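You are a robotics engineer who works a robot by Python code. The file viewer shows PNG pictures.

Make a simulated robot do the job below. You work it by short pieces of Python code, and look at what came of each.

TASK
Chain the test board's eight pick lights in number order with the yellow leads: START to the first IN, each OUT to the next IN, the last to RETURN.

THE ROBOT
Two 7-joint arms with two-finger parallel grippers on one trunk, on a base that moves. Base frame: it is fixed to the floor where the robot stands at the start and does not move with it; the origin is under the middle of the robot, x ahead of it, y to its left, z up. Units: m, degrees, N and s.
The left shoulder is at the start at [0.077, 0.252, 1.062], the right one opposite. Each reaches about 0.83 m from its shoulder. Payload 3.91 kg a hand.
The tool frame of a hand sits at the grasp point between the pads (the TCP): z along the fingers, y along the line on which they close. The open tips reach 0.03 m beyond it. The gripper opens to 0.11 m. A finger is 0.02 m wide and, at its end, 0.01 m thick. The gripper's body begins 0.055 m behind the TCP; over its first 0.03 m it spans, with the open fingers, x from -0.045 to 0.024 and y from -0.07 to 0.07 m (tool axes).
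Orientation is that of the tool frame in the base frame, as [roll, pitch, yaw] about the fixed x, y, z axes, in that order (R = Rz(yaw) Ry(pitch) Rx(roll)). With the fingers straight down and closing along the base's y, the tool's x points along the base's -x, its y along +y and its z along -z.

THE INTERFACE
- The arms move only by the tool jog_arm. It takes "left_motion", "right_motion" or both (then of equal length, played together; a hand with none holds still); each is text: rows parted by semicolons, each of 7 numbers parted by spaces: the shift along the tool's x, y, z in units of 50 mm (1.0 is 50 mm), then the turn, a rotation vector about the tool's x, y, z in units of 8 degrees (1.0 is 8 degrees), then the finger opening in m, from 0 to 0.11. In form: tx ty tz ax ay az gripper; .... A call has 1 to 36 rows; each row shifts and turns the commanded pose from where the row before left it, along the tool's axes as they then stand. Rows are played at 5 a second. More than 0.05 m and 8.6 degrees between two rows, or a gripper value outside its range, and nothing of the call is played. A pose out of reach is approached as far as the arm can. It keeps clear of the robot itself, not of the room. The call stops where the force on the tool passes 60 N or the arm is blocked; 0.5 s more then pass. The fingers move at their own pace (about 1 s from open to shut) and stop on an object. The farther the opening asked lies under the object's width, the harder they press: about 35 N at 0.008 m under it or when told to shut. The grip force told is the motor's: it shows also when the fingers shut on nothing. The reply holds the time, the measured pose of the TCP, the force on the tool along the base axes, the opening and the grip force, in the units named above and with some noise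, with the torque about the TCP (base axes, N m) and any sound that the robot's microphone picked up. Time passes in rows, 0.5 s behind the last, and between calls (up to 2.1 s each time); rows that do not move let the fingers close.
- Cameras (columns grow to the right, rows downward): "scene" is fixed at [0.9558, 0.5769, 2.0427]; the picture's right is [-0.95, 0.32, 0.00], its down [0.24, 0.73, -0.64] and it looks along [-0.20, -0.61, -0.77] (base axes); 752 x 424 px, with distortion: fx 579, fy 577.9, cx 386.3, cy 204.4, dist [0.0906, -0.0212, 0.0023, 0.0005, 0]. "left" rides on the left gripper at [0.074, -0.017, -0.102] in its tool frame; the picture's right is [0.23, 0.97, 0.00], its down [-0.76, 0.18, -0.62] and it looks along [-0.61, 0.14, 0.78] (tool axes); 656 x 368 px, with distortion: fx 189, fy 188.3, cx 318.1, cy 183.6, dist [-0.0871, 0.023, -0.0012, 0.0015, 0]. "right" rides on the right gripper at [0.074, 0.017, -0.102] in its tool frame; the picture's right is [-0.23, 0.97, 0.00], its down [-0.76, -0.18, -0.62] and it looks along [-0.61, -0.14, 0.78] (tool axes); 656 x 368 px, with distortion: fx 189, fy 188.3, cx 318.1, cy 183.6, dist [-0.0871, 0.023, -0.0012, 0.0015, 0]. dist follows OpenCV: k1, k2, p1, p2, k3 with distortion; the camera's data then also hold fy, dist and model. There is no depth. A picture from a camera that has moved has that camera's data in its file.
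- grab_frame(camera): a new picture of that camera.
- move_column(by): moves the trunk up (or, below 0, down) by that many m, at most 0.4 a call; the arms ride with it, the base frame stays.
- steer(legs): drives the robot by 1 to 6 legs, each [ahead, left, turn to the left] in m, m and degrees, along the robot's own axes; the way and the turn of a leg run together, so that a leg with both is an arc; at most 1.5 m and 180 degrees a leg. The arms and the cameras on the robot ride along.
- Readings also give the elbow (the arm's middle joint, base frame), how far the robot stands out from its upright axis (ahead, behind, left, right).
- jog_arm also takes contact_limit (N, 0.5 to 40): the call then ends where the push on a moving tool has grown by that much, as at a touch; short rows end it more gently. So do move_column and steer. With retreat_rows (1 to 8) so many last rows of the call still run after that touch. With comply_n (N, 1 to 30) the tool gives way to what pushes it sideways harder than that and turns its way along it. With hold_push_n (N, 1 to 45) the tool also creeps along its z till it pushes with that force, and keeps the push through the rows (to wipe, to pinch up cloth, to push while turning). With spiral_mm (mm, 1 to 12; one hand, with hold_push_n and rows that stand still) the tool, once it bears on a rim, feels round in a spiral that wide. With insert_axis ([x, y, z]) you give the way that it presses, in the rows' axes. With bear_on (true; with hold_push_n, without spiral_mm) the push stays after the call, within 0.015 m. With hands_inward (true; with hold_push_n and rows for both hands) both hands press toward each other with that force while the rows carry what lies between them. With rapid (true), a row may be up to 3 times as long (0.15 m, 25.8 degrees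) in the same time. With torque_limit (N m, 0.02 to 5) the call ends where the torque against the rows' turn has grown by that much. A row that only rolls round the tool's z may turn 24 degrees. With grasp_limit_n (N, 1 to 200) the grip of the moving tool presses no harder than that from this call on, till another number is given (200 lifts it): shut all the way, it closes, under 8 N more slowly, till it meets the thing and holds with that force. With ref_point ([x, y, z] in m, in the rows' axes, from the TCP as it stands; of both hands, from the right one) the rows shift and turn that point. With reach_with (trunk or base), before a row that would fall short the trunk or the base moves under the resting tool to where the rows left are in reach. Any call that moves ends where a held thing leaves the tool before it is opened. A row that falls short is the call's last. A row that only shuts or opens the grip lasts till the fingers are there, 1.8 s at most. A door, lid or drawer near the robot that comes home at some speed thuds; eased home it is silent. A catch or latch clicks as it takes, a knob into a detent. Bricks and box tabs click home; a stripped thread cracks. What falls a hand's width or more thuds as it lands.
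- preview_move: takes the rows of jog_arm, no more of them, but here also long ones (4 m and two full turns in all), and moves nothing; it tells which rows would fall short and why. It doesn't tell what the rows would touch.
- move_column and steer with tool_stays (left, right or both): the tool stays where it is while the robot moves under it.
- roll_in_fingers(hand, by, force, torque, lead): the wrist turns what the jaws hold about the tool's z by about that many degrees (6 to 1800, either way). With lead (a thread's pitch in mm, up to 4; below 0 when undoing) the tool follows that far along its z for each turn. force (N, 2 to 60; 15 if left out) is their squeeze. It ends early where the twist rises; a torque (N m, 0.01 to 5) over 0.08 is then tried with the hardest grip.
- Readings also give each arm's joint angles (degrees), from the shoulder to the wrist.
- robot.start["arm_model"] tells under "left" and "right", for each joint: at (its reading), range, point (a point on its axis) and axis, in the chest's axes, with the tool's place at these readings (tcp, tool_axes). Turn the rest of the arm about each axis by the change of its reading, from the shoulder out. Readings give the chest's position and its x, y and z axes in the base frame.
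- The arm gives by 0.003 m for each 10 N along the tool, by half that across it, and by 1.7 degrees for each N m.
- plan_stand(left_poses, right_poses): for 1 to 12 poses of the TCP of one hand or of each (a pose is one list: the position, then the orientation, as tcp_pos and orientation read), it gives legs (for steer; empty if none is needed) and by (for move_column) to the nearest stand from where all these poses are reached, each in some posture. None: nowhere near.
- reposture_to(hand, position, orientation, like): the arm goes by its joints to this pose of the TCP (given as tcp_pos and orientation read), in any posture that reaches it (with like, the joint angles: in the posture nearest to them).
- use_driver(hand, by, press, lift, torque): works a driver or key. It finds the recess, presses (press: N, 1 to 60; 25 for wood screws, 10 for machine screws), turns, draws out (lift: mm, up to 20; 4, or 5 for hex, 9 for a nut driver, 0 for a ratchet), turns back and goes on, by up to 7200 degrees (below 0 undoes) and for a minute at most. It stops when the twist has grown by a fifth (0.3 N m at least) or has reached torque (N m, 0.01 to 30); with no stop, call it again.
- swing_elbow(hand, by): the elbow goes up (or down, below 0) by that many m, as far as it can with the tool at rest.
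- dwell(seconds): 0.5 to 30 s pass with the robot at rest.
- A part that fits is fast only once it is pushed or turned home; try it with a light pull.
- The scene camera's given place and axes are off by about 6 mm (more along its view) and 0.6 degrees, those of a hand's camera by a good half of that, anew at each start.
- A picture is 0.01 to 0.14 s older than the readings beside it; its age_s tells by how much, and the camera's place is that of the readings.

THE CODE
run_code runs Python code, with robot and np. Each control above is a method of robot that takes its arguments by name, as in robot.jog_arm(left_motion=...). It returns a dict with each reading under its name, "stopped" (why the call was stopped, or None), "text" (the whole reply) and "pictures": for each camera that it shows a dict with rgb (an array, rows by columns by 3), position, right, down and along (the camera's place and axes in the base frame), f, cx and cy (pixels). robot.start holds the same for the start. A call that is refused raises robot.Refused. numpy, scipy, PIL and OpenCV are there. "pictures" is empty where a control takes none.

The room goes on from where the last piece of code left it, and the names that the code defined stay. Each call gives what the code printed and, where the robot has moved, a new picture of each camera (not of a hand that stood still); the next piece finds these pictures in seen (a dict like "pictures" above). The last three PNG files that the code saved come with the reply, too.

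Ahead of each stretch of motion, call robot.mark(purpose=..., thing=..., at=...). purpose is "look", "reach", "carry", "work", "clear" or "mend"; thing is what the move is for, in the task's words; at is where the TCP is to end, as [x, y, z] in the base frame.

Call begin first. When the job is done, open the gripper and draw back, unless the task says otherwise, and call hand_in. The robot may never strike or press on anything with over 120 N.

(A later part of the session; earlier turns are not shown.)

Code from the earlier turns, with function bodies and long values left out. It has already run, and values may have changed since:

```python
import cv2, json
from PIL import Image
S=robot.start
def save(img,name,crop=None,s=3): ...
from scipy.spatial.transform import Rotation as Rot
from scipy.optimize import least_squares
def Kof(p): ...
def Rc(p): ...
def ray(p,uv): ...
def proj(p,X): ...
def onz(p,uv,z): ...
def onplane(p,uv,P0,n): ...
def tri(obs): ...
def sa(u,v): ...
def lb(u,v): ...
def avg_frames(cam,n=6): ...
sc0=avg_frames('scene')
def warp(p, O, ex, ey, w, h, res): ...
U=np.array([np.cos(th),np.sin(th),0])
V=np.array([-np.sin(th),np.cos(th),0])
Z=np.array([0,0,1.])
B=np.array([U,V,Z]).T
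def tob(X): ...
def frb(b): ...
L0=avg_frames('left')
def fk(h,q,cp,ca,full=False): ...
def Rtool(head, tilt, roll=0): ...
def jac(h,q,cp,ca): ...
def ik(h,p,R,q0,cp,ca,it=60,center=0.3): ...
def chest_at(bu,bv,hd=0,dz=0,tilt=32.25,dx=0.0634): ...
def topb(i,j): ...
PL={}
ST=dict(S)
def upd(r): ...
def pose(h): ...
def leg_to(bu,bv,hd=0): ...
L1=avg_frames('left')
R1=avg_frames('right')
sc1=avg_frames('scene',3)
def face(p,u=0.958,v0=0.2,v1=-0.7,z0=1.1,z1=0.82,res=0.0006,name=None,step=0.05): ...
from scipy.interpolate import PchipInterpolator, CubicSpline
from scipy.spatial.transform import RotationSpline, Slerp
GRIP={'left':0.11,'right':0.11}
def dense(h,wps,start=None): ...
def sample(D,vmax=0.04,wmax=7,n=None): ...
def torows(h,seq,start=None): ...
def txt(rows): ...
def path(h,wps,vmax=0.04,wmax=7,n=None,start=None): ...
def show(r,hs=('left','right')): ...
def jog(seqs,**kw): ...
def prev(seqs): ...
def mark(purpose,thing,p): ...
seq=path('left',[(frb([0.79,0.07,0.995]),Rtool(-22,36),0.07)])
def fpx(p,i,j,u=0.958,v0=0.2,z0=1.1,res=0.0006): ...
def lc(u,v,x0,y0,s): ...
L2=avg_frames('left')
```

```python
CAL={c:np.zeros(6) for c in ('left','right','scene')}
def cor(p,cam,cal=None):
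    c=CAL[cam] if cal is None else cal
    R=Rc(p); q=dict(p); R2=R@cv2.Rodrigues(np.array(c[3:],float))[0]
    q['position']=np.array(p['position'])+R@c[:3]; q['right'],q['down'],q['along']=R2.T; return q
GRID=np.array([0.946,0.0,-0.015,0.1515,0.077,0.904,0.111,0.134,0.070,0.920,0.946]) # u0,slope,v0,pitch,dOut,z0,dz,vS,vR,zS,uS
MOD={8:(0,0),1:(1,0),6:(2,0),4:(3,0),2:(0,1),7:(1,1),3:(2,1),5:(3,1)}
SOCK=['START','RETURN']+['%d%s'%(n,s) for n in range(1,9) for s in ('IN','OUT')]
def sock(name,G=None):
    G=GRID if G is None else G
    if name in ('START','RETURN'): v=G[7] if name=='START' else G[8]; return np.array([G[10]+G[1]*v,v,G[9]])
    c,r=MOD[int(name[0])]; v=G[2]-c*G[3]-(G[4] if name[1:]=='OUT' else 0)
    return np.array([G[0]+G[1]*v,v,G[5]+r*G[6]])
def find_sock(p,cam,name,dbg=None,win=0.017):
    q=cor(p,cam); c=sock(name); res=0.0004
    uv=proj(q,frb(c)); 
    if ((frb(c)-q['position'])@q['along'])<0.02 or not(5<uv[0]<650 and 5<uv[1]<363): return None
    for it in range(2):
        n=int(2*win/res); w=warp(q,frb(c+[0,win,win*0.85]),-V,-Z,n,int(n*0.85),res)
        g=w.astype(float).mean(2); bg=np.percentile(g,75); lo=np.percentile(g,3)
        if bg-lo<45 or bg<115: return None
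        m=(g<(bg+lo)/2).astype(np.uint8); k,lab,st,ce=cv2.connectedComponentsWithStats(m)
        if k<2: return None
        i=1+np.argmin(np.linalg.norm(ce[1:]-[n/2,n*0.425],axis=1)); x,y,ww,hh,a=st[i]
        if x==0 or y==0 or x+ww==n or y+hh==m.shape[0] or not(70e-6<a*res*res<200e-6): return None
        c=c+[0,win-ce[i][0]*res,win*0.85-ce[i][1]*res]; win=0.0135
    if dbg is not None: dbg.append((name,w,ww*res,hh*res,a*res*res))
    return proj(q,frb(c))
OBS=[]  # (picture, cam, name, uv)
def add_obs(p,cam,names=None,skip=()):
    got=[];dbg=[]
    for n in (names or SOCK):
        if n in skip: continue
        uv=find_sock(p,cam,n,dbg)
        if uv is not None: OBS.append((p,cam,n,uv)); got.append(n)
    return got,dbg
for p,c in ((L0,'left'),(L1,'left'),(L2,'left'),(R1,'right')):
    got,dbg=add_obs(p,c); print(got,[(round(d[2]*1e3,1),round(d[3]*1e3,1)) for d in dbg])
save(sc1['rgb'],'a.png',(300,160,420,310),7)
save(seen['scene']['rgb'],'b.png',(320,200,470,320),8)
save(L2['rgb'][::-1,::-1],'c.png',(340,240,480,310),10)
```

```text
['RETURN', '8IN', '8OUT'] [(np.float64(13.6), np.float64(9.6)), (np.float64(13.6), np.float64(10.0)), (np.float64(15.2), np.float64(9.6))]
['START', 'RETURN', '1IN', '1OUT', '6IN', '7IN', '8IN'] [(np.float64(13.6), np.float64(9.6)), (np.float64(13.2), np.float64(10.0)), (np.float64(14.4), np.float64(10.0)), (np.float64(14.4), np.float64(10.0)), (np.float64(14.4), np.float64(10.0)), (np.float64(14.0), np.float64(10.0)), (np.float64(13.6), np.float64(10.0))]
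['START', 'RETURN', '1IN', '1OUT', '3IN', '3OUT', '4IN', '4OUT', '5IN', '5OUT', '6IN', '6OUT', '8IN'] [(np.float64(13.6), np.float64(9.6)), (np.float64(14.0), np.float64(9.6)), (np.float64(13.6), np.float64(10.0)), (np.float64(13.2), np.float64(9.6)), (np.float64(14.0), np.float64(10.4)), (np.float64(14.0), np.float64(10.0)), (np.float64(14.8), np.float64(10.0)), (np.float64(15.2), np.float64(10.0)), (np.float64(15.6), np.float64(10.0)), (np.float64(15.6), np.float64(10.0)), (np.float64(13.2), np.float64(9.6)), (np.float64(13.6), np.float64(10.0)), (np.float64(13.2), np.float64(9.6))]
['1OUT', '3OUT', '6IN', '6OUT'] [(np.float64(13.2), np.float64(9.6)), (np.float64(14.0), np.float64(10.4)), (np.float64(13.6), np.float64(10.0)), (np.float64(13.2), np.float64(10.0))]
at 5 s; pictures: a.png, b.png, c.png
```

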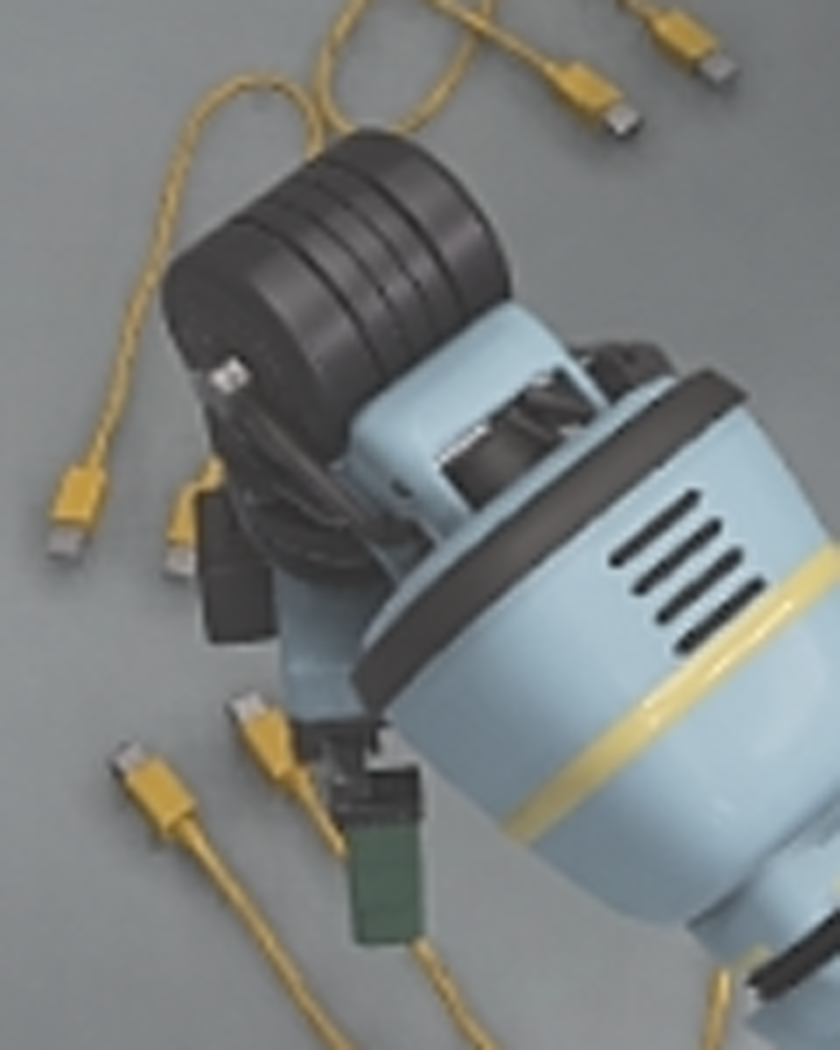

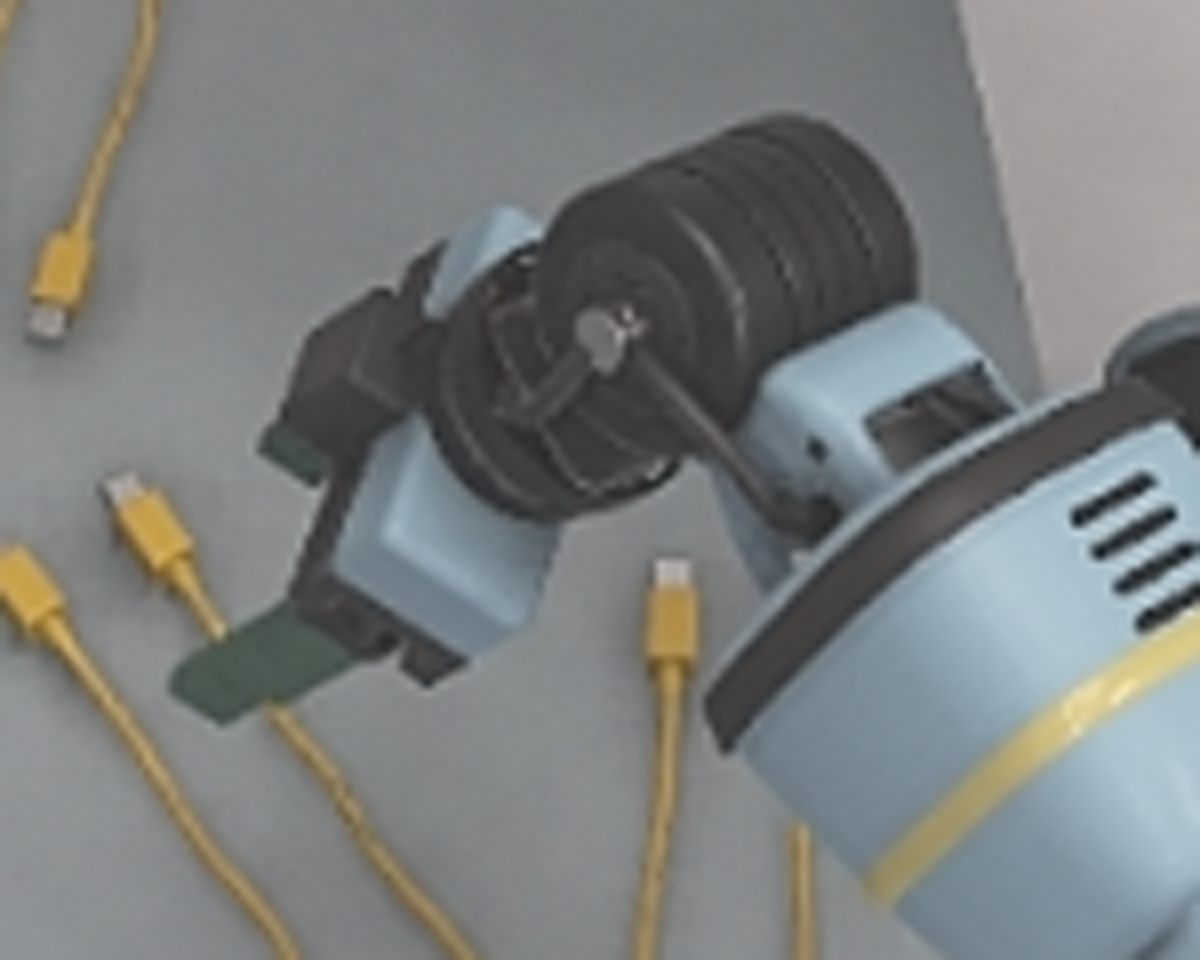

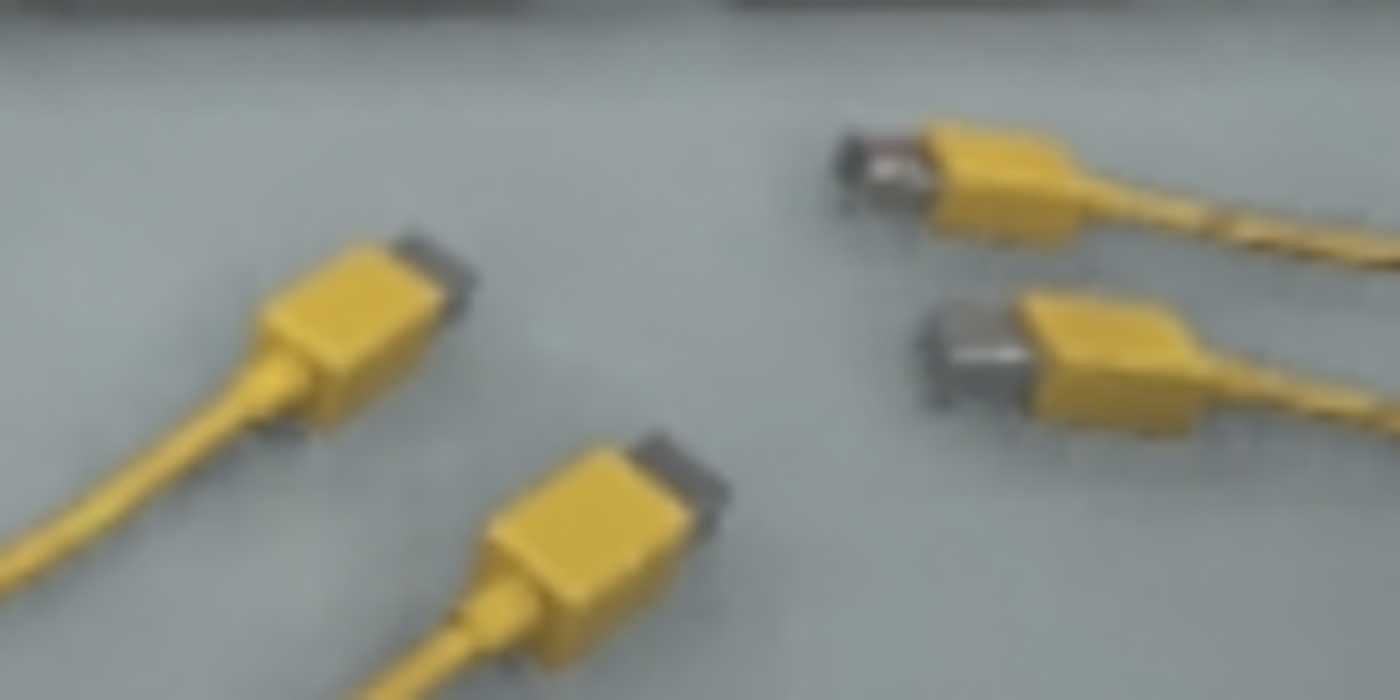

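```python
PTS=[] # (picture,cam,key,uv) free points
FIX=[] # (picture,cam,X_base,uv,sigma)
def bundle(verbose=True):
    global GRID
    keys=sorted({k for _,_,k,_ in PTS}); X0=[tri([(cor(p,c),uv) for p,c,kk,uv in PTS if kk==k])[0] for k in keys]
    cams=['left','right','scene']
    pics=list({id(o[0]):o[0] for o in OBS+PTS}.values()); pi={id(p):i for i,p in enumerate(pics)}
    def unpack(x): return x[:11],{c:x[11+6*i:17+6*i] for i,c in enumerate(cams)},x[29:29+3*len(keys)].reshape(-1,3),x[29+3*len(keys):].reshape(-1,6)
    def res(x,raw=False):
        G,C,X,D=unpack(x); r=[]; cache={}
        def cp_(p,c):
            if id(p) not in cache: cache[id(p)]=cor(p,c,C[c]+D[pi[id(p)]])
            return cache[id(p)]
        for p,c,n,uv in OBS: r+=list((proj(cp_(p,c),frb(sock(n,G)))-uv)/0.2)
        for p,c,k,uv in PTS: r+=list((proj(cp_(p,c),X[keys.index(k)])-uv)/0.35)
        if raw: return np.array(r)
        for c in cams:
            s=np.array([.002]*3+[.004]*3) if c!='scene' else np.array([.004,.004,.008,.007,.007,.007])
            r+=list(C[c]/s)
        r+=list((D/np.array([.0002]*3+[.0006]*3)).ravel())
        r.append((G[10]-G[0])/0.002)
        return np.array(r)
    x0=np.r_[GRID,np.concatenate([CAL[c] for c in cams]),np.ravel(X0),np.zeros(6*len(pics))]
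    s=least_squares(res,x0,loss='soft_l1',f_scale=2,x_scale=0.001)
    G,C,X,D=unpack(s.x); GRID=G.copy()
    for c in cams: CAL[c]=C[c].copy()
    sd=np.sqrt(np.diag(np.linalg.inv(s.jac.T@s.jac)))
    if verbose:
        print('grid',G,'\n sd',sd[:11]); 
        for i,c in enumerate(cams): print(c,C[c],'sd',sd[11+6*i:17+6*i])
        print('rms',np.sqrt(np.mean(res(s.x,True)**2)))
    return dict(zip(keys,tob(X))) if len(keys) else {}
bundle()
DIM=np.array([0.026,0.016,0.012]); NOSE=np.array([0.013,0.012,0.0085])
def yel(img):
    f=img.astype(np.float32); m=(f[...,0]+f[...,1])/2
    return np.clip(((m-f[...,2])/(m+10)+0.03)/0.62,-0.1,1.0)
SG=np.array([[a,b,c] for a in(-.5,.5) for b in(-.5,.5) for c in(-.5,.5)])
def Rplug(x): return B@Rot.from_euler('ZYX',x[3:6],degrees=True).as_matrix()
def circ(xs,rs):
    a=np.linspace(0,2*np.pi,12,endpoint=False)
    return np.vstack([np.c_[np.full(12,x),r*np.cos(a),r*np.sin(a)] for x,r in zip(xs,rs)])
def plug_parts(x,dim):
    R=Rplug(x); c=frb(x[:3]); L=dim[0]/2
    return [(SG*dim)@R.T+c,(SG*NOSE+[L+NOSE[0]/2,0,0])@R.T+c,circ([-L,-L-0.011],[0.0036,0.003])@R.T+c,circ([-L-0.011,-L-0.022],[0.0022,0.0022])@R.T+c]
def render(q,x,dim,box,ss=8,sig=0.8):
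    x0,y0,x1,y1=box; im=np.zeros(((y1-y0)*ss,(x1-x0)*ss),np.uint8)
    parts=plug_parts(x,dim); R=Rplug(x); front=((q['position']-frb(x[:3]))@R[:,0])>dim[0]/2
    for i in ([3,2,0,1] if front else [3,2,0]):
        uv=(proj(q,parts[i])-[x0,y0]+0.5)*ss-0.5
        cv2.fillConvexPoly(im,cv2.convexHull(np.round(uv*16).astype(np.int32)),0 if i==1 else 255,cv2.LINE_AA,4)
    im=cv2.resize(im.astype(np.float32)/255,(x1-x0,y1-y0),interpolation=cv2.INTER_AREA)
    return cv2.GaussianBlur(im,(0,0),sig)
def fit_plug(views,x0,free=(0,1,3),dim=None,fitdim=False,masks=None,prior=None):
    dim=DIM if dim is None else dim; x=np.array(x0,float); free=list(free)
    sc_=np.array([.001,.001,.001,3,3,3])
    for sig in (2.0,0.0):
        data=[]
        for j,(p,cam) in enumerate(views):
            q=cor(p,cam); pp=plug_parts(x,dim); uv=proj(q,pp[0]); m=7
            box=(max(int(uv[:,0].min())-m,0),max(int(uv[:,1].min())-m,0),min(int(uv[:,0].max())+m+1,p['rgb'].shape[1]),min(int(uv[:,1].max())+m+1,p['rgb'].shape[0]))
            Y=yel(p['rgb']); Y=cv2.GaussianBlur(Y,(0,0),sig) if sig else Y
            W=np.ones_like(Y) if masks is None or masks[j] is None else masks[j]
            data.append((q,box,Y[box[1]:box[3],box[0]:box[2]],W[box[1]:box[3],box[0]:box[2]]))
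        def un(z):
            xx=x.copy(); xx[free]+=z[:len(free)]*sc_[free]; return xx,(dim+z[len(free):]*0.001 if fitdim else dim)
        def res(z):
            xx,dd=un(z); r=[((render(q,xx,dd,box,sig=np.hypot(sig,0.8))-Y)*W).ravel() for q,box,Y,W in data]
            if prior is not None: r.append((xx-prior[0])/prior[1]*0.3)
            return np.concatenate(r)
        z=np.zeros(len(free)+(3 if fitdim else 0))
        for it in range(12):
            r=res(z); J=np.array([(res(z+e*0.25)-res(z-e*0.25))/0.5 for e in np.eye(len(z))]).T
            dz=-np.linalg.solve(J.T@J+0.02*np.eye(len(z)),J.T@r); dz*=min(1,2.5/(np.abs(dz).max()+1e-9)); z+=dz
            if np.abs(dz).max()<0.02: break
        rms=np.sqrt(np.mean(res(z)**2)); x,dim=un(z)
    return (x,dim,rms) if fitdim else (x,rms)
EDG=[(a,b) for a in range(8) for b in range(a) if bin(a^b).count('1')==1]
def overlay(p,cam,xs,s=10,half=(34,24),extra=(),ctr=None):
    q=cor(p,cam); c=proj(q,frb(xs[0][:3] if ctr is None else ctr)); x0=int(c[0])-half[0]; y0=int(c[1])-half[1]
    pad=cv2.copyMakeBorder(p['rgb'],200,200,200,200,cv2.BORDER_CONSTANT)
    im=cv2.resize(pad[y0+200:y0+200+2*half[1],x0+200:x0+200+2*half[0]],None,fx=s,fy=s,interpolation=cv2.INTER_CUBIC)
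    T=lambda X:[tuple(int(round(t)) for t in a) for a in (np.atleast_2d(proj(q,X))-[x0,y0]+0.5)*s-0.5]
    for x in xs:
        for part,col in zip(plug_parts(x,DIM)[:2],((255,0,0),(0,0,255))):
            uv=T(part)
            for a,b in EDG: cv2.line(im,uv[a],uv[b],col,1,cv2.LINE_AA)
    for poly in extra: cv2.polylines(im,[np.array(T(poly))],True,(0,255,0),1,cv2.LINE_AA)
    return np.ascontiguousarray(im[::-1,::-1]) if cam!='scene' else im
c=tob(tri([(cor(L1,'left'),lc(875,238,140,80,9)),(cor(L2,'left'),(655-lc(595,525,340,240,10)[0],367-lc(595,525,340,240,10)[1]))])[0]); print(c)
vw=[(L0,'left'),(L1,'left'),(L2,'left')]
xB0,d,e=fit_plug(vw,np.r_[c-[0,0,.006],-64,0,0],(0,1,2,3),fitdim=True); print(xB0,d,e)
xC0,d2,e=fit_plug(vw[1:],np.r_[0.855,-0.142,xB0[2],76,0,0],(0,1,2,3),dim=d,fitdim=True); print(xC0,d2,e)
DIM=(d+d2)/2
Image.fromarray(np.vstack([np.hstack([overlay(p,c,[x],s=10,half=(24,18)) for p,c in vw]) for x in (xB0,xC0)])).save('a.png')
```

```text
grid [ 0.9459  0.0089 -0.0164  0.1501  0.0761  0.9061  0.1098  0.1323  0.0686  0.9219  0.9459] 
 sd [0.0009 0.0017 0.0017 0.0004 0.0003 0.0011 0.0004 0.0019 0.0018 0.0011 0.001 ]
left [-0.0021 -0.0008 -0.0008 -0.0066 -0.0007  0.0027] sd [0.0016 0.0013 0.0009 0.0015 0.0014 0.001 ]
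right [-0.0009  0.002  -0.0032 -0.0046  0.0026 -0.0013] sd [0.0018 0.0016 0.0017 0.0032 0.0023 0.0026]
scene [-0.  0. -0. -0. -0.  0.] sd [0.004 0.004 0.008 0.007 0.007 0.007]
rms 0.3303464220633485
[ 0.8305 -0.0399  0.8539]
[  0.832   -0.0405   0.8471 -63.716    0.       0.    ] [0.0258 0.0136 0.0115] 0.07059133
[ 0.8542 -0.1427  0.8483 71.4584  0.      0.    ] [0.0249 0.0125 0.0123] 0.14054987
at 5 s; pictures: a.png
```

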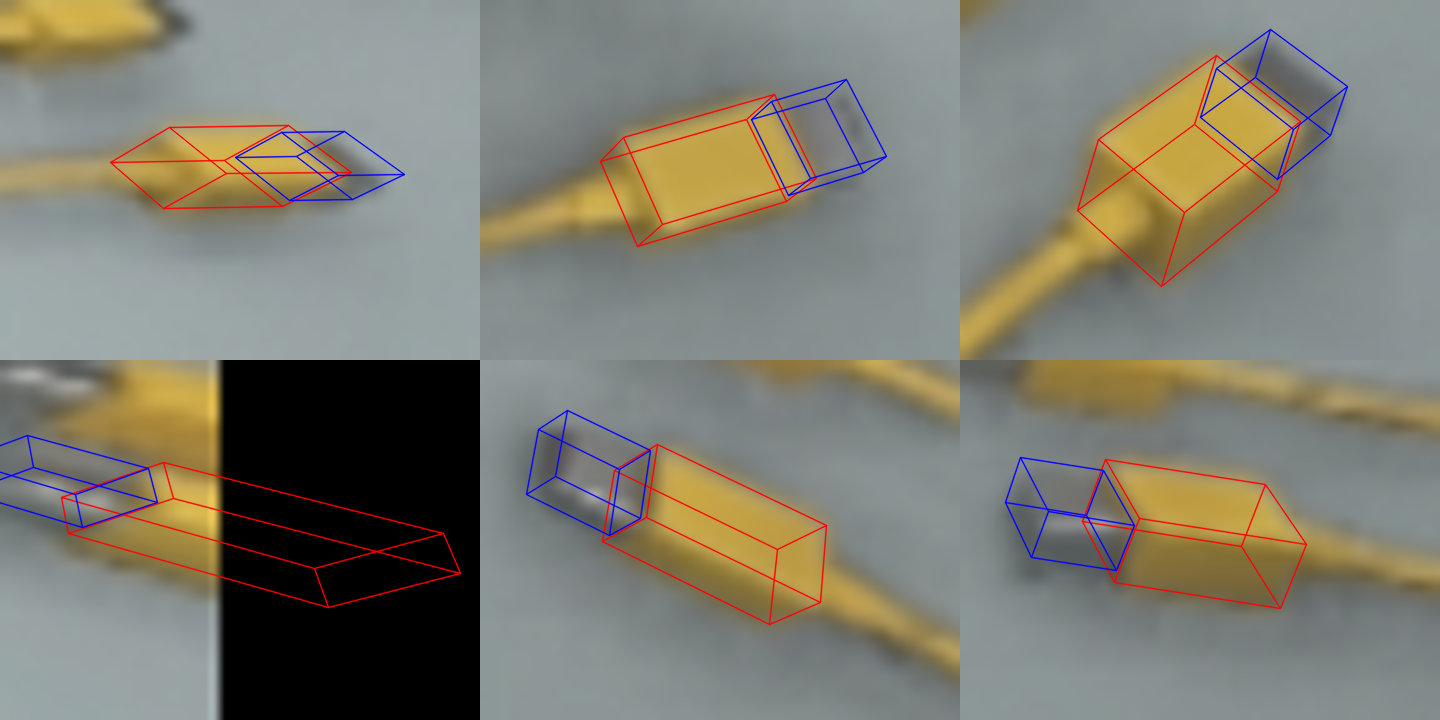

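```python
DIM=np.array([0.026,0.014,0.012]); NOSE=np.array([0.0125,0.0117,0.008]); ZP=0.847
px0={k:proj(sc0,frb(a)) for k,(a,hd) in PL.items()}
PX={}
for k,(a,hd) in PL.items():
    c=tob(onz(sc0,px0[k],ZP)); x,e=fit_plug([(sc0,'scene')],np.r_[c,hd,0,0]); PX[k]=x; px0[k]=proj(sc0,frb(x[:3]))
vis={'A0':[(L0,'left')],'A1':[(L0,'left')],'B0':[(L0,'left'),(L1,'left'),(L2,'left')],'B1':[(L0,'left'),(L2,'left')],'C0':[(L1,'left'),(L2,'left')],'C1':[(L1,'left'),(L2,'left')],
 'D0':[(R1,'right')],'D1':[(R1,'right')],'E0':[(R1,'right')],'E1':[(R1,'right')],'F0':[(R1,'right')],'F1':[(R1,'right')],'G0':[(L2,'left')],'G1':[(L2,'left')]}
PTS=[]; ims=[]
off=xB0[:3]-PX['B0'][:3]; off[2]=0; print(off)
for k,vs in vis.items():
    PTS.append((sc0,'scene',k,px0[k]))
    for p,c in vs:
        x0=PX[k].copy(); x0[:3]+=off; x,e=fit_plug([(p,c)],x0); print(k,PX[k],x,round(e,3))
        ims.append(overlay(p,c,[x],s=5,half=(24,18)))
        PTS.append((p,c,k,proj(cor(p,c),frb(x[:3]))))
while len(ims)%6: ims.append(np.zeros_like(ims[0]))
Image.fromarray(np.vstack([np.hstack(ims[i:i+6]) for i in range(0,len(ims),6)])).save('a.png')
o=bundle()
for k,v in o.items(): print(k,v)
```

```text
[-0.0072  0.0049  0.    ]
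A0 [   0.6448    0.0174    0.847  -102.6661    0.        0.    ] [   0.6364    0.0254    0.847  -101.0749    0.        0.    ] 0.218
A1 [  0.6854   0.0063   0.847  -99.9869   0.       0.    ] [  0.6766   0.0144   0.847  -97.5068   0.       0.    ] 0.267
B0 [  0.8392  -0.0454   0.847  -65.3432   0.       0.    ] [  0.8303  -0.039    0.847  -62.9324   0.       0.    ] 0.104
B0 [  0.8392  -0.0454   0.847  -65.3432   0.       0.    ] [  0.8315  -0.0403   0.847  -63.9103   0.       0.    ] 0.057
B0 [  0.8392  -0.0454   0.847  -65.3432   0.       0.    ] [  0.8325  -0.0407   0.847  -63.2749   0.       0.    ] 0.07
B1 [  0.8799  -0.0293   0.847  -60.6013   0.       0.    ] [  0.871   -0.0234   0.847  -58.5297   0.       0.    ] 0.148
B1 [  0.8799  -0.0293   0.847  -60.6013   0.       0.    ] [  0.8731  -0.0244   0.847  -57.7679   0.       0.    ] 0.079
C0 [ 0.8637 -0.1501  0.847  71.5541  0.      0.    ] [ 0.8546 -0.1441  0.847  71.8487  0.      0.    ] 0.108
C0 [ 0.8637 -0.1501  0.847  71.5541  0.      0.    ] [ 0.8557 -0.1443  0.847  71.8328  0.      0.    ] 0.213
C1 [ 0.9056 -0.1642  0.847  72.1611  0.      0.    ] [ 0.8964 -0.1583  0.847  72.1724  0.      0.    ] 0.084
C1 [ 0.9056 -0.1642  0.847  72.1611  0.      0.    ] [ 0.8973 -0.1583  0.847  72.1352  0.      0.    ] 0.193
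D0 [  0.6535  -0.3748   0.847  128.1759   0.       0.    ] [  0.6452  -0.3636   0.847  124.03     0.       0.    ] 0.141
D1 [  0.696   -0.3493   0.847  133.1506   0.       0.    ] [  0.6881  -0.3385   0.847  131.5234   0.       0.    ] 0.19
E0 [   0.6734   -0.5377    0.847  -112.73      0.        0.    ] [   0.6624   -0.5286    0.847  -113.3561    0.        0.    ] 0.064
E1 [   0.7135   -0.5578    0.847  -115.4406    0.        0.    ] [   0.7022   -0.5491    0.847  -115.1953    0.        0.    ] 0.068
F0 [ 0.7966 -0.6279  0.847  -9.1649  0.      0.    ] [ 0.7842 -0.6178  0.847  -5.7147  0.      0.    ] 0.069
F1 [ 0.7912 -0.6709  0.847  -8.4071  0.      0.    ] [ 0.7781 -0.6616  0.847  -6.74    0.      0.    ] 0.062
G0 [ 0.8641 -0.5668  0.847  74.6556  0.      0.    ] [ 0.8534 -0.5611  0.847  77.2819  0.      0.    ] 0.172
G1 [ 0.9069 -0.5769  0.847  74.9904  0.      0.    ] [ 0.8964 -0.5721  0.847  74.3794  0.      0.    ] 0.071
grid [ 0.9461  0.009  -0.0162  0.1502  0.0761  0.9064  0.1099  0.1326  0.0688  0.9222  0.9461] 
 sd [0.0009 0.0017 0.0016 0.0004 0.0003 0.001  0.0003 0.0018 0.0017 0.0011 0.0009]
left [-0.0019 -0.0005 -0.0011 -0.0066 -0.0005  0.0027] sd [0.0015 0.0012 0.0008 0.0015 0.0013 0.001 ]
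right [-0.0011  0.002  -0.0039 -0.0044  0.0022 -0.0009] sd [0.0018 0.0015 0.0015 0.0032 0.0021 0.0023]
scene [ 0.0004  0.0011  0.0027 -0.0026  0.0056  0.0055] sd [0.0036 0.0035 0.0052 0.0023 0.0024 0.0026]
rms 0.2677676132565248
A0 [0.6384 0.0236 0.8461]
A1 [0.6789 0.0124 0.8461]
B0 [ 0.8317 -0.0398  0.8475]
B1 [ 0.8723 -0.0238  0.8476]
C0 [ 0.8549 -0.1436  0.8474]
C1 [ 0.8967 -0.1579  0.8472]
D0 [ 0.6446 -0.3646  0.8481]
D1 [ 0.6873 -0.3397  0.8482]
E0 [ 0.6625 -0.528   0.8463]
E1 [ 0.7025 -0.5486  0.8462]
F0 [ 0.7845 -0.6179  0.8467]
F1 [ 0.779  -0.6617  0.846 ]
G0 [ 0.852  -0.5568  0.8479]
G1 [ 0.8945 -0.5669  0.8481]
at 5 s; pictures: a.png
```

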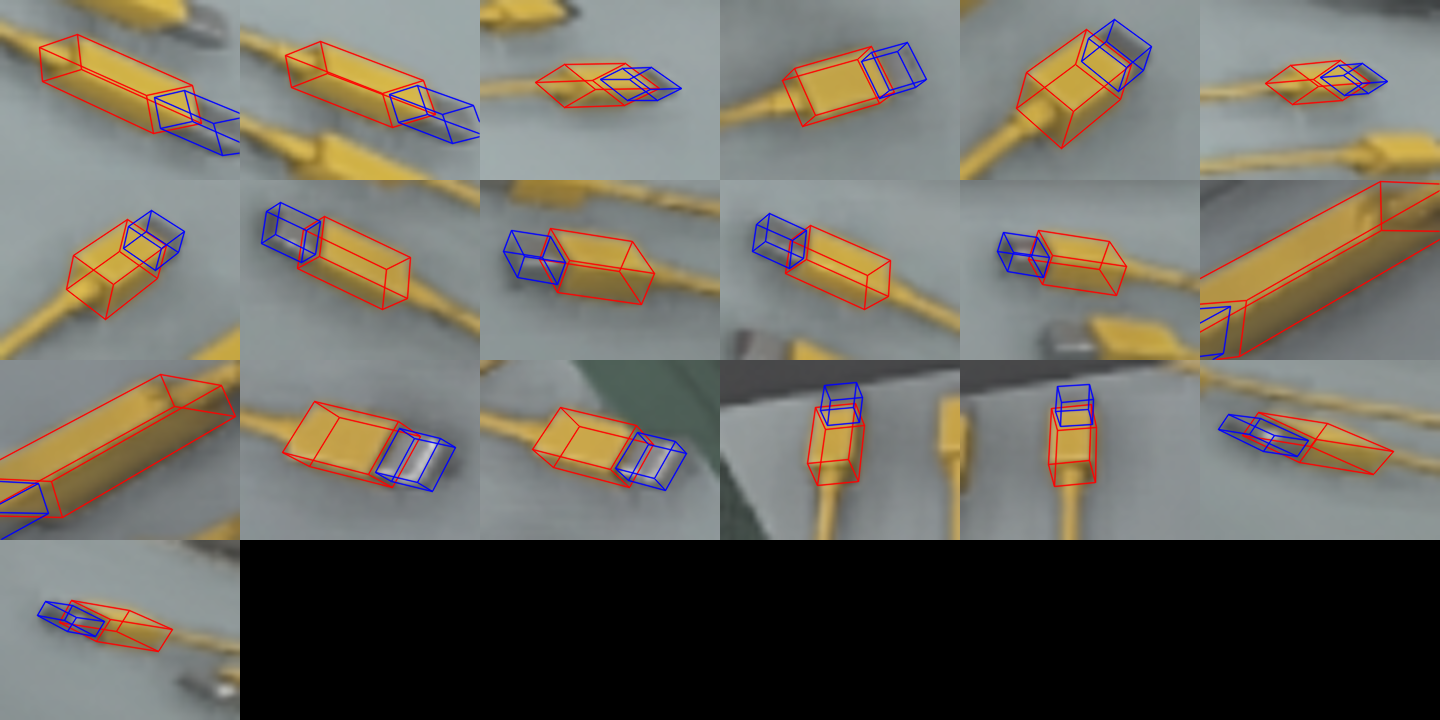

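```python
for k in PX:
    if k in o: PX[k][:2]=o[k][:2]
    else: PX[k],e=fit_plug([(sc0,'scene')],np.r_[tob(onz(cor(sc0,'scene'),px0[k],ZP)),PX[k][3],0,0]); print(k,PX[k],e)
ZT=ZP-0.006
def grasp_pose(x,tilt=45,back=0.003,clear=0.0012,roll=0):
    R=Rtool(x[3],tilt,roll); a=np.radians(x[3]); f=np.cos(a)*U+np.sin(a)*V
    apex=frb([x[0],x[1],ZT+clear])-back*f
    return apex-0.01*R[:,0]-0.03*R[:,2],R,f
PX['B1'][3]=-58
g,Rg,f=grasp_pose(PX['B1'])
pre=g+0.03*Z-0.018*f
seq=path('left',[(pre,Rg,0.032)])
prev({'left':seq})
mark('reach','first yellow lead, plug for START',g)
r=jog({'left':seq})
L3=avg_frames('left')
x,e=fit_plug([(L3,'left')],PX['B1']); print(x,e)
Image.fromarray(overlay(L3,'left',[x],s=8,half=(80,55))).save('a.png')
save(robot.grab_frame(camera='scene')['pictures']['scene']['rgb'],'b.png',(270,220,450,360),7)
```

```text
H0 [ 1.127  -0.1579  0.847  97.1355  0.      0.    ] 0.074924655
H1 [  1.044   -0.2073   0.847  112.8287   0.       0.    ] 0.19981502
I0 [  1.0828  -0.4341   0.847  -77.9818   0.       0.    ] 0.0881946
I1 [  1.1269  -0.4296   0.847  -79.3768   0.       0.    ] 0.086627014
7 rows: every row is in reach
t 6.6 stopped: None
left tcp_b [0.8546 0.0061 0.8995] head -57.9 tilt 45.2 roll -0.2 F_b [ 0.3  0.3 -0.5] T_b [0.01 0.   0.  ] gap 0.0318 grip 0.1 q [104.2, 56.9, -71.3, 104.8, 92.5, -51.7, -15.3] elb [0.55  0.319 1.006]
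left joints allow a turn about the tool's z of: [150.0, -180.0]
[  0.868   -0.0201   0.847  -58.9895   0.       0.    ] 0.09340147
at 7 s; pictures: scene, left, a.png, b.png
```

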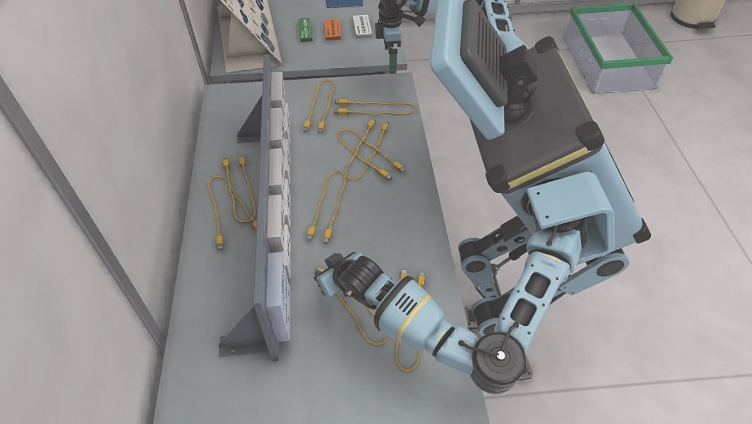

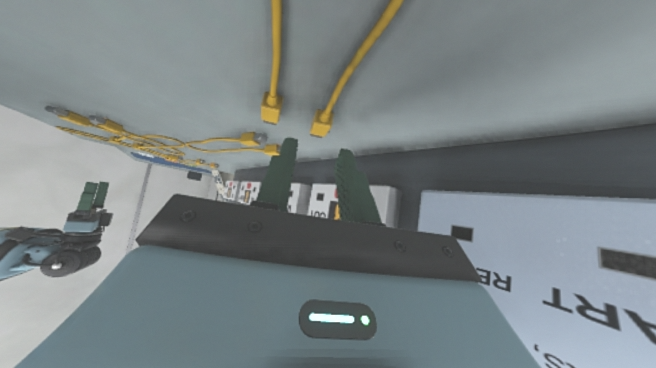

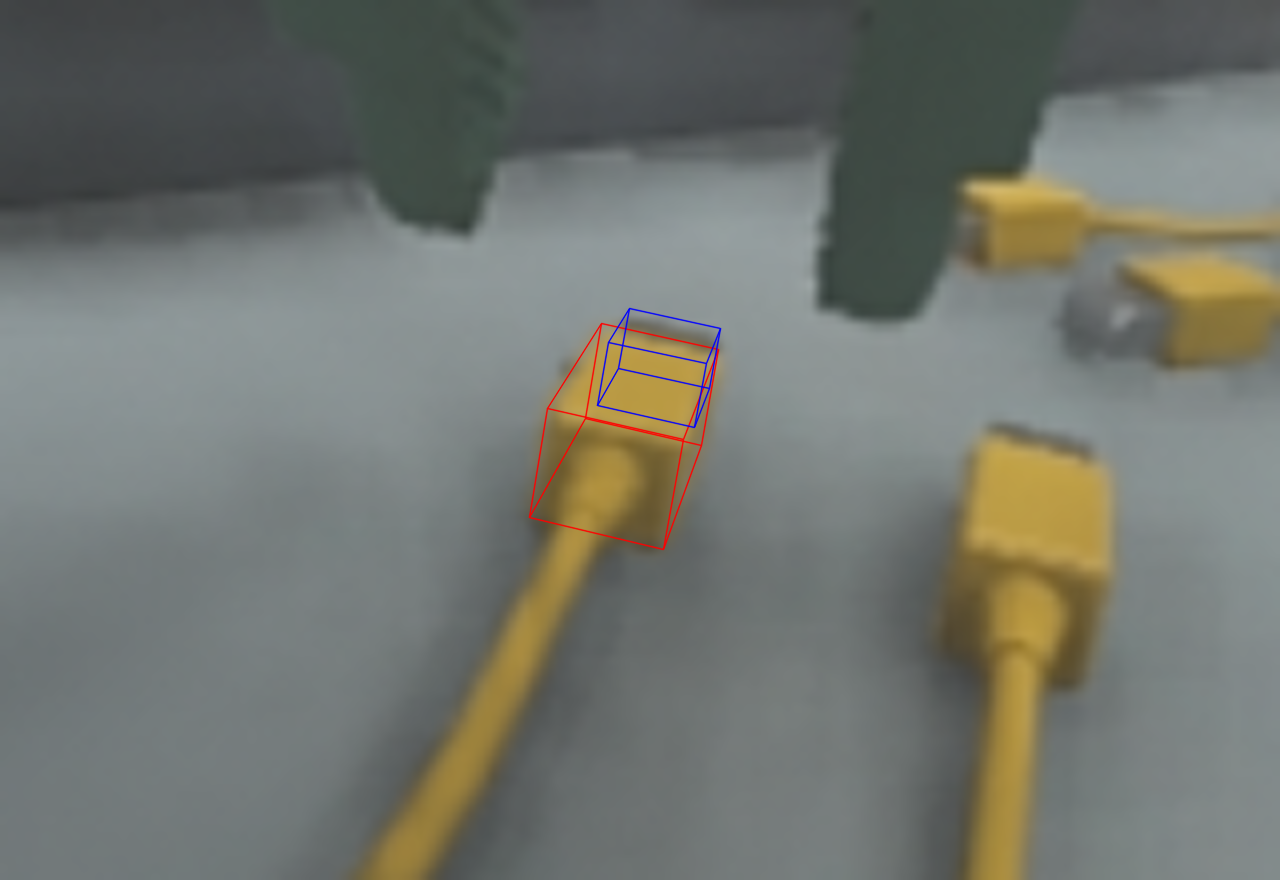

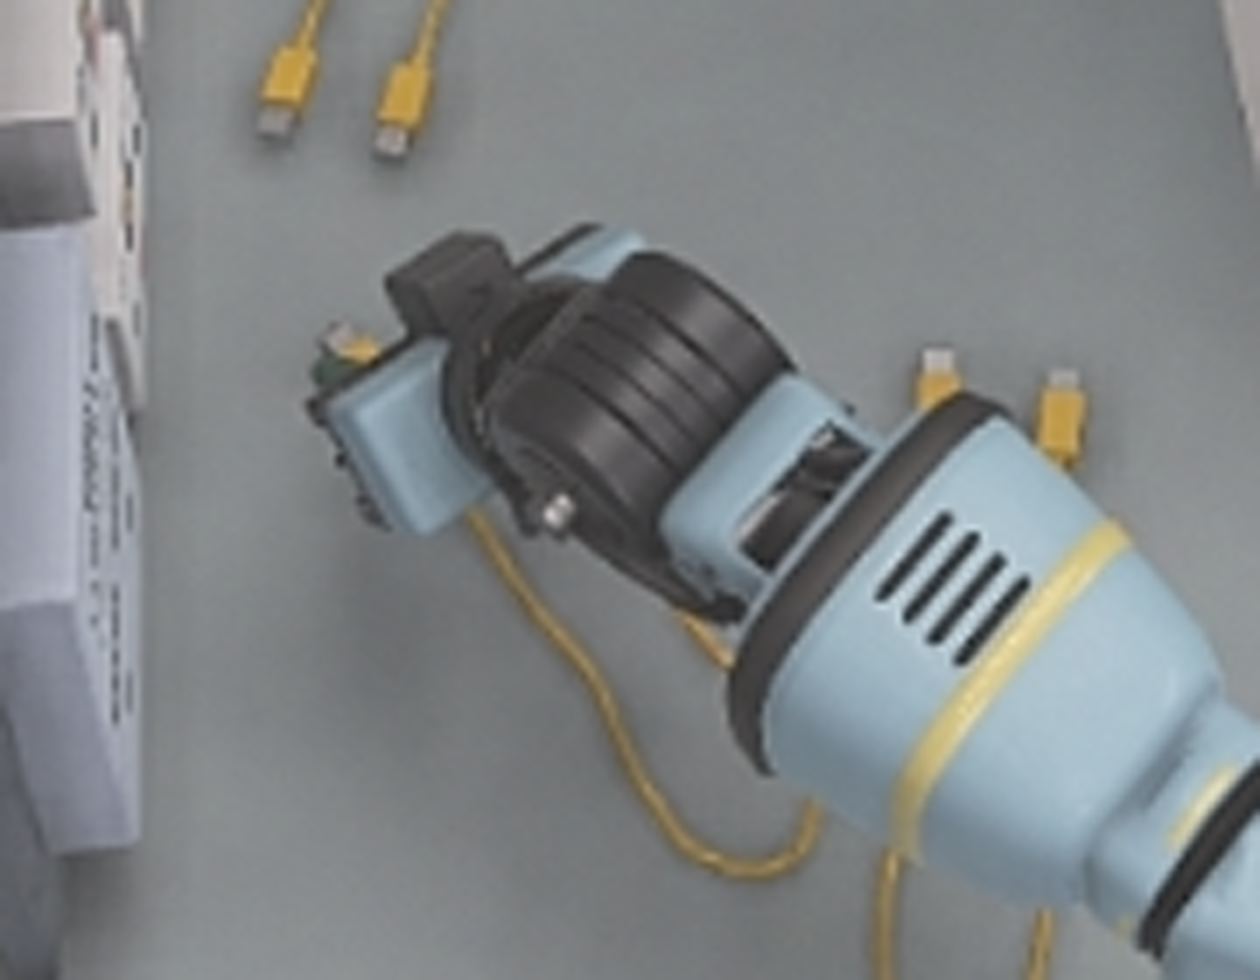

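```python
CAMT={'left':dict(position=np.array([0.074,-0.017,-0.102])),'right':dict(position=np.array([0.074,0.017,-0.102]))}
for h in ('left','right'):
    p=np.array(S[h+'_tcp_pos']); R=Rot.from_euler('xyz',S[h+'_orientation'],degrees=True).as_matrix(); q=S['pictures'][h]
    CAMT[h]['position']=R.T@(q['position']-p); CAMT[h]['R']=R.T@Rc(q); print(h,CAMT[h])
def tool_of(p,h):
    R=Rc(p)@CAMT[h]['R'].T; return p['position']-R@CAMT[h]['position'],R
got,dbg=add_obs(L3,'left',['START','RETURN']); print(got,[(round(d[2]*1e3,1),round(d[3]*1e3,1)) for d in dbg])
for k in ('B0','B1','C0'):
    x,e=fit_plug([(L3,'left')],PX[k]+[-0.003,0.003,0,0,0,0]); print(k,x,e); PTS.append((L3,'left',k,proj(cor(L3,'left'),frb(x[:3]))))
o=bundle(); print({k:o[k] for k in ('B0','B1','C0','C1')})
def fing(p,h,gap):
    t,R=tool_of(p,h)
    return [np.array([[0.01,s*gap/2,0.03],[0.01,s*(gap/2+0.01),0.03],[0.01,s*(gap/2+0.01),0.0],[0.01,s*gap/2,0.0]])@R.T+t for s in (1,-1)]+[np.array([[0.01,s*gap/2,0.03],[-0.01,s*gap/2,0.03],[-0.01,s*gap/2,0.0],[0.01,s*gap/2,0.0]])@R.T+t for s in (1,-1)]
x,e=fit_plug([(L3,'left')],PX['B1']); print(x,e)
Image.fromarray(overlay(L3,'left',[x],s=8,half=(80,55),extra=fing(L3,'left',0.0318))).save('a.png')
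save(L3['rgb'][::-1,::-1],'b.png',(520,70,656,200),8)
Image.fromarray(overlay(L2,'left',[x],s=7,half=(90,55),extra=fing(L2,'left',0.07),ctr=tob(tool_of(L2,'left')[0]))).save('c.png')
```

```text
left {'position': array([ 0.0743, -0.0168, -0.1002]), 'R': array([[ 0.2265, -0.7619, -0.6069],
       [ 0.974 ,  0.1756,  0.1431],
       [-0.0024, -0.6235,  0.7818]])}
right {'position': array([ 0.0753,  0.0186, -0.1012]), 'R': array([[-0.2275, -0.7622, -0.606 ],
       [ 0.9738, -0.1783, -0.1412],
       [-0.0004, -0.6223,  0.7828]])}
[] []
B0 [  0.8279  -0.0362   0.847  -65.0369   0.       0.    ] 0.09422795
B1 [  0.868   -0.0201   0.847  -58.9895   0.       0.    ] 0.09342412
C0 [ 0.8494 -0.1374  0.847  70.23    0.      0.    ] 0.2644404
grid [ 0.9479  0.0072 -0.0113  0.1509  0.0764  0.9072  0.1105  0.1382  0.0741  0.9233  0.9476] 
 sd [0.0008 0.0016 0.0011 0.0004 0.0003 0.0011 0.0003 0.0012 0.0011 0.0011 0.0009]
left [ 0.0028  0.0023 -0.0018 -0.0057  0.0011  0.0018] sd [0.0009 0.0011 0.0007 0.0015 0.0012 0.001 ]
right [-0.0002  0.0025 -0.0048 -0.0057  0.0032 -0.0006] sd [0.0017 0.0016 0.0015 0.0034 0.0022 0.0023]
scene [ 0.0003  0.0026 -0.0056 -0.0033  0.0053  0.0047] sd [0.0036 0.0037 0.0051 0.0024 0.0024 0.0025]
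rms 0.382220972670311
{'B0': array([ 0.833 , -0.0353,  0.848 ]), 'B1': array([ 0.8743, -0.0194,  0.8476]), 'C0': array([ 0.8561, -0.1395,  0.8478]), 'C1': array([ 0.8983, -0.1535,  0.848 ])}
[  0.8741  -0.0193   0.847  -59.1004   0.       0.    ] 0.091013424
at 7 s; pictures: a.png, b.png, c.png
```

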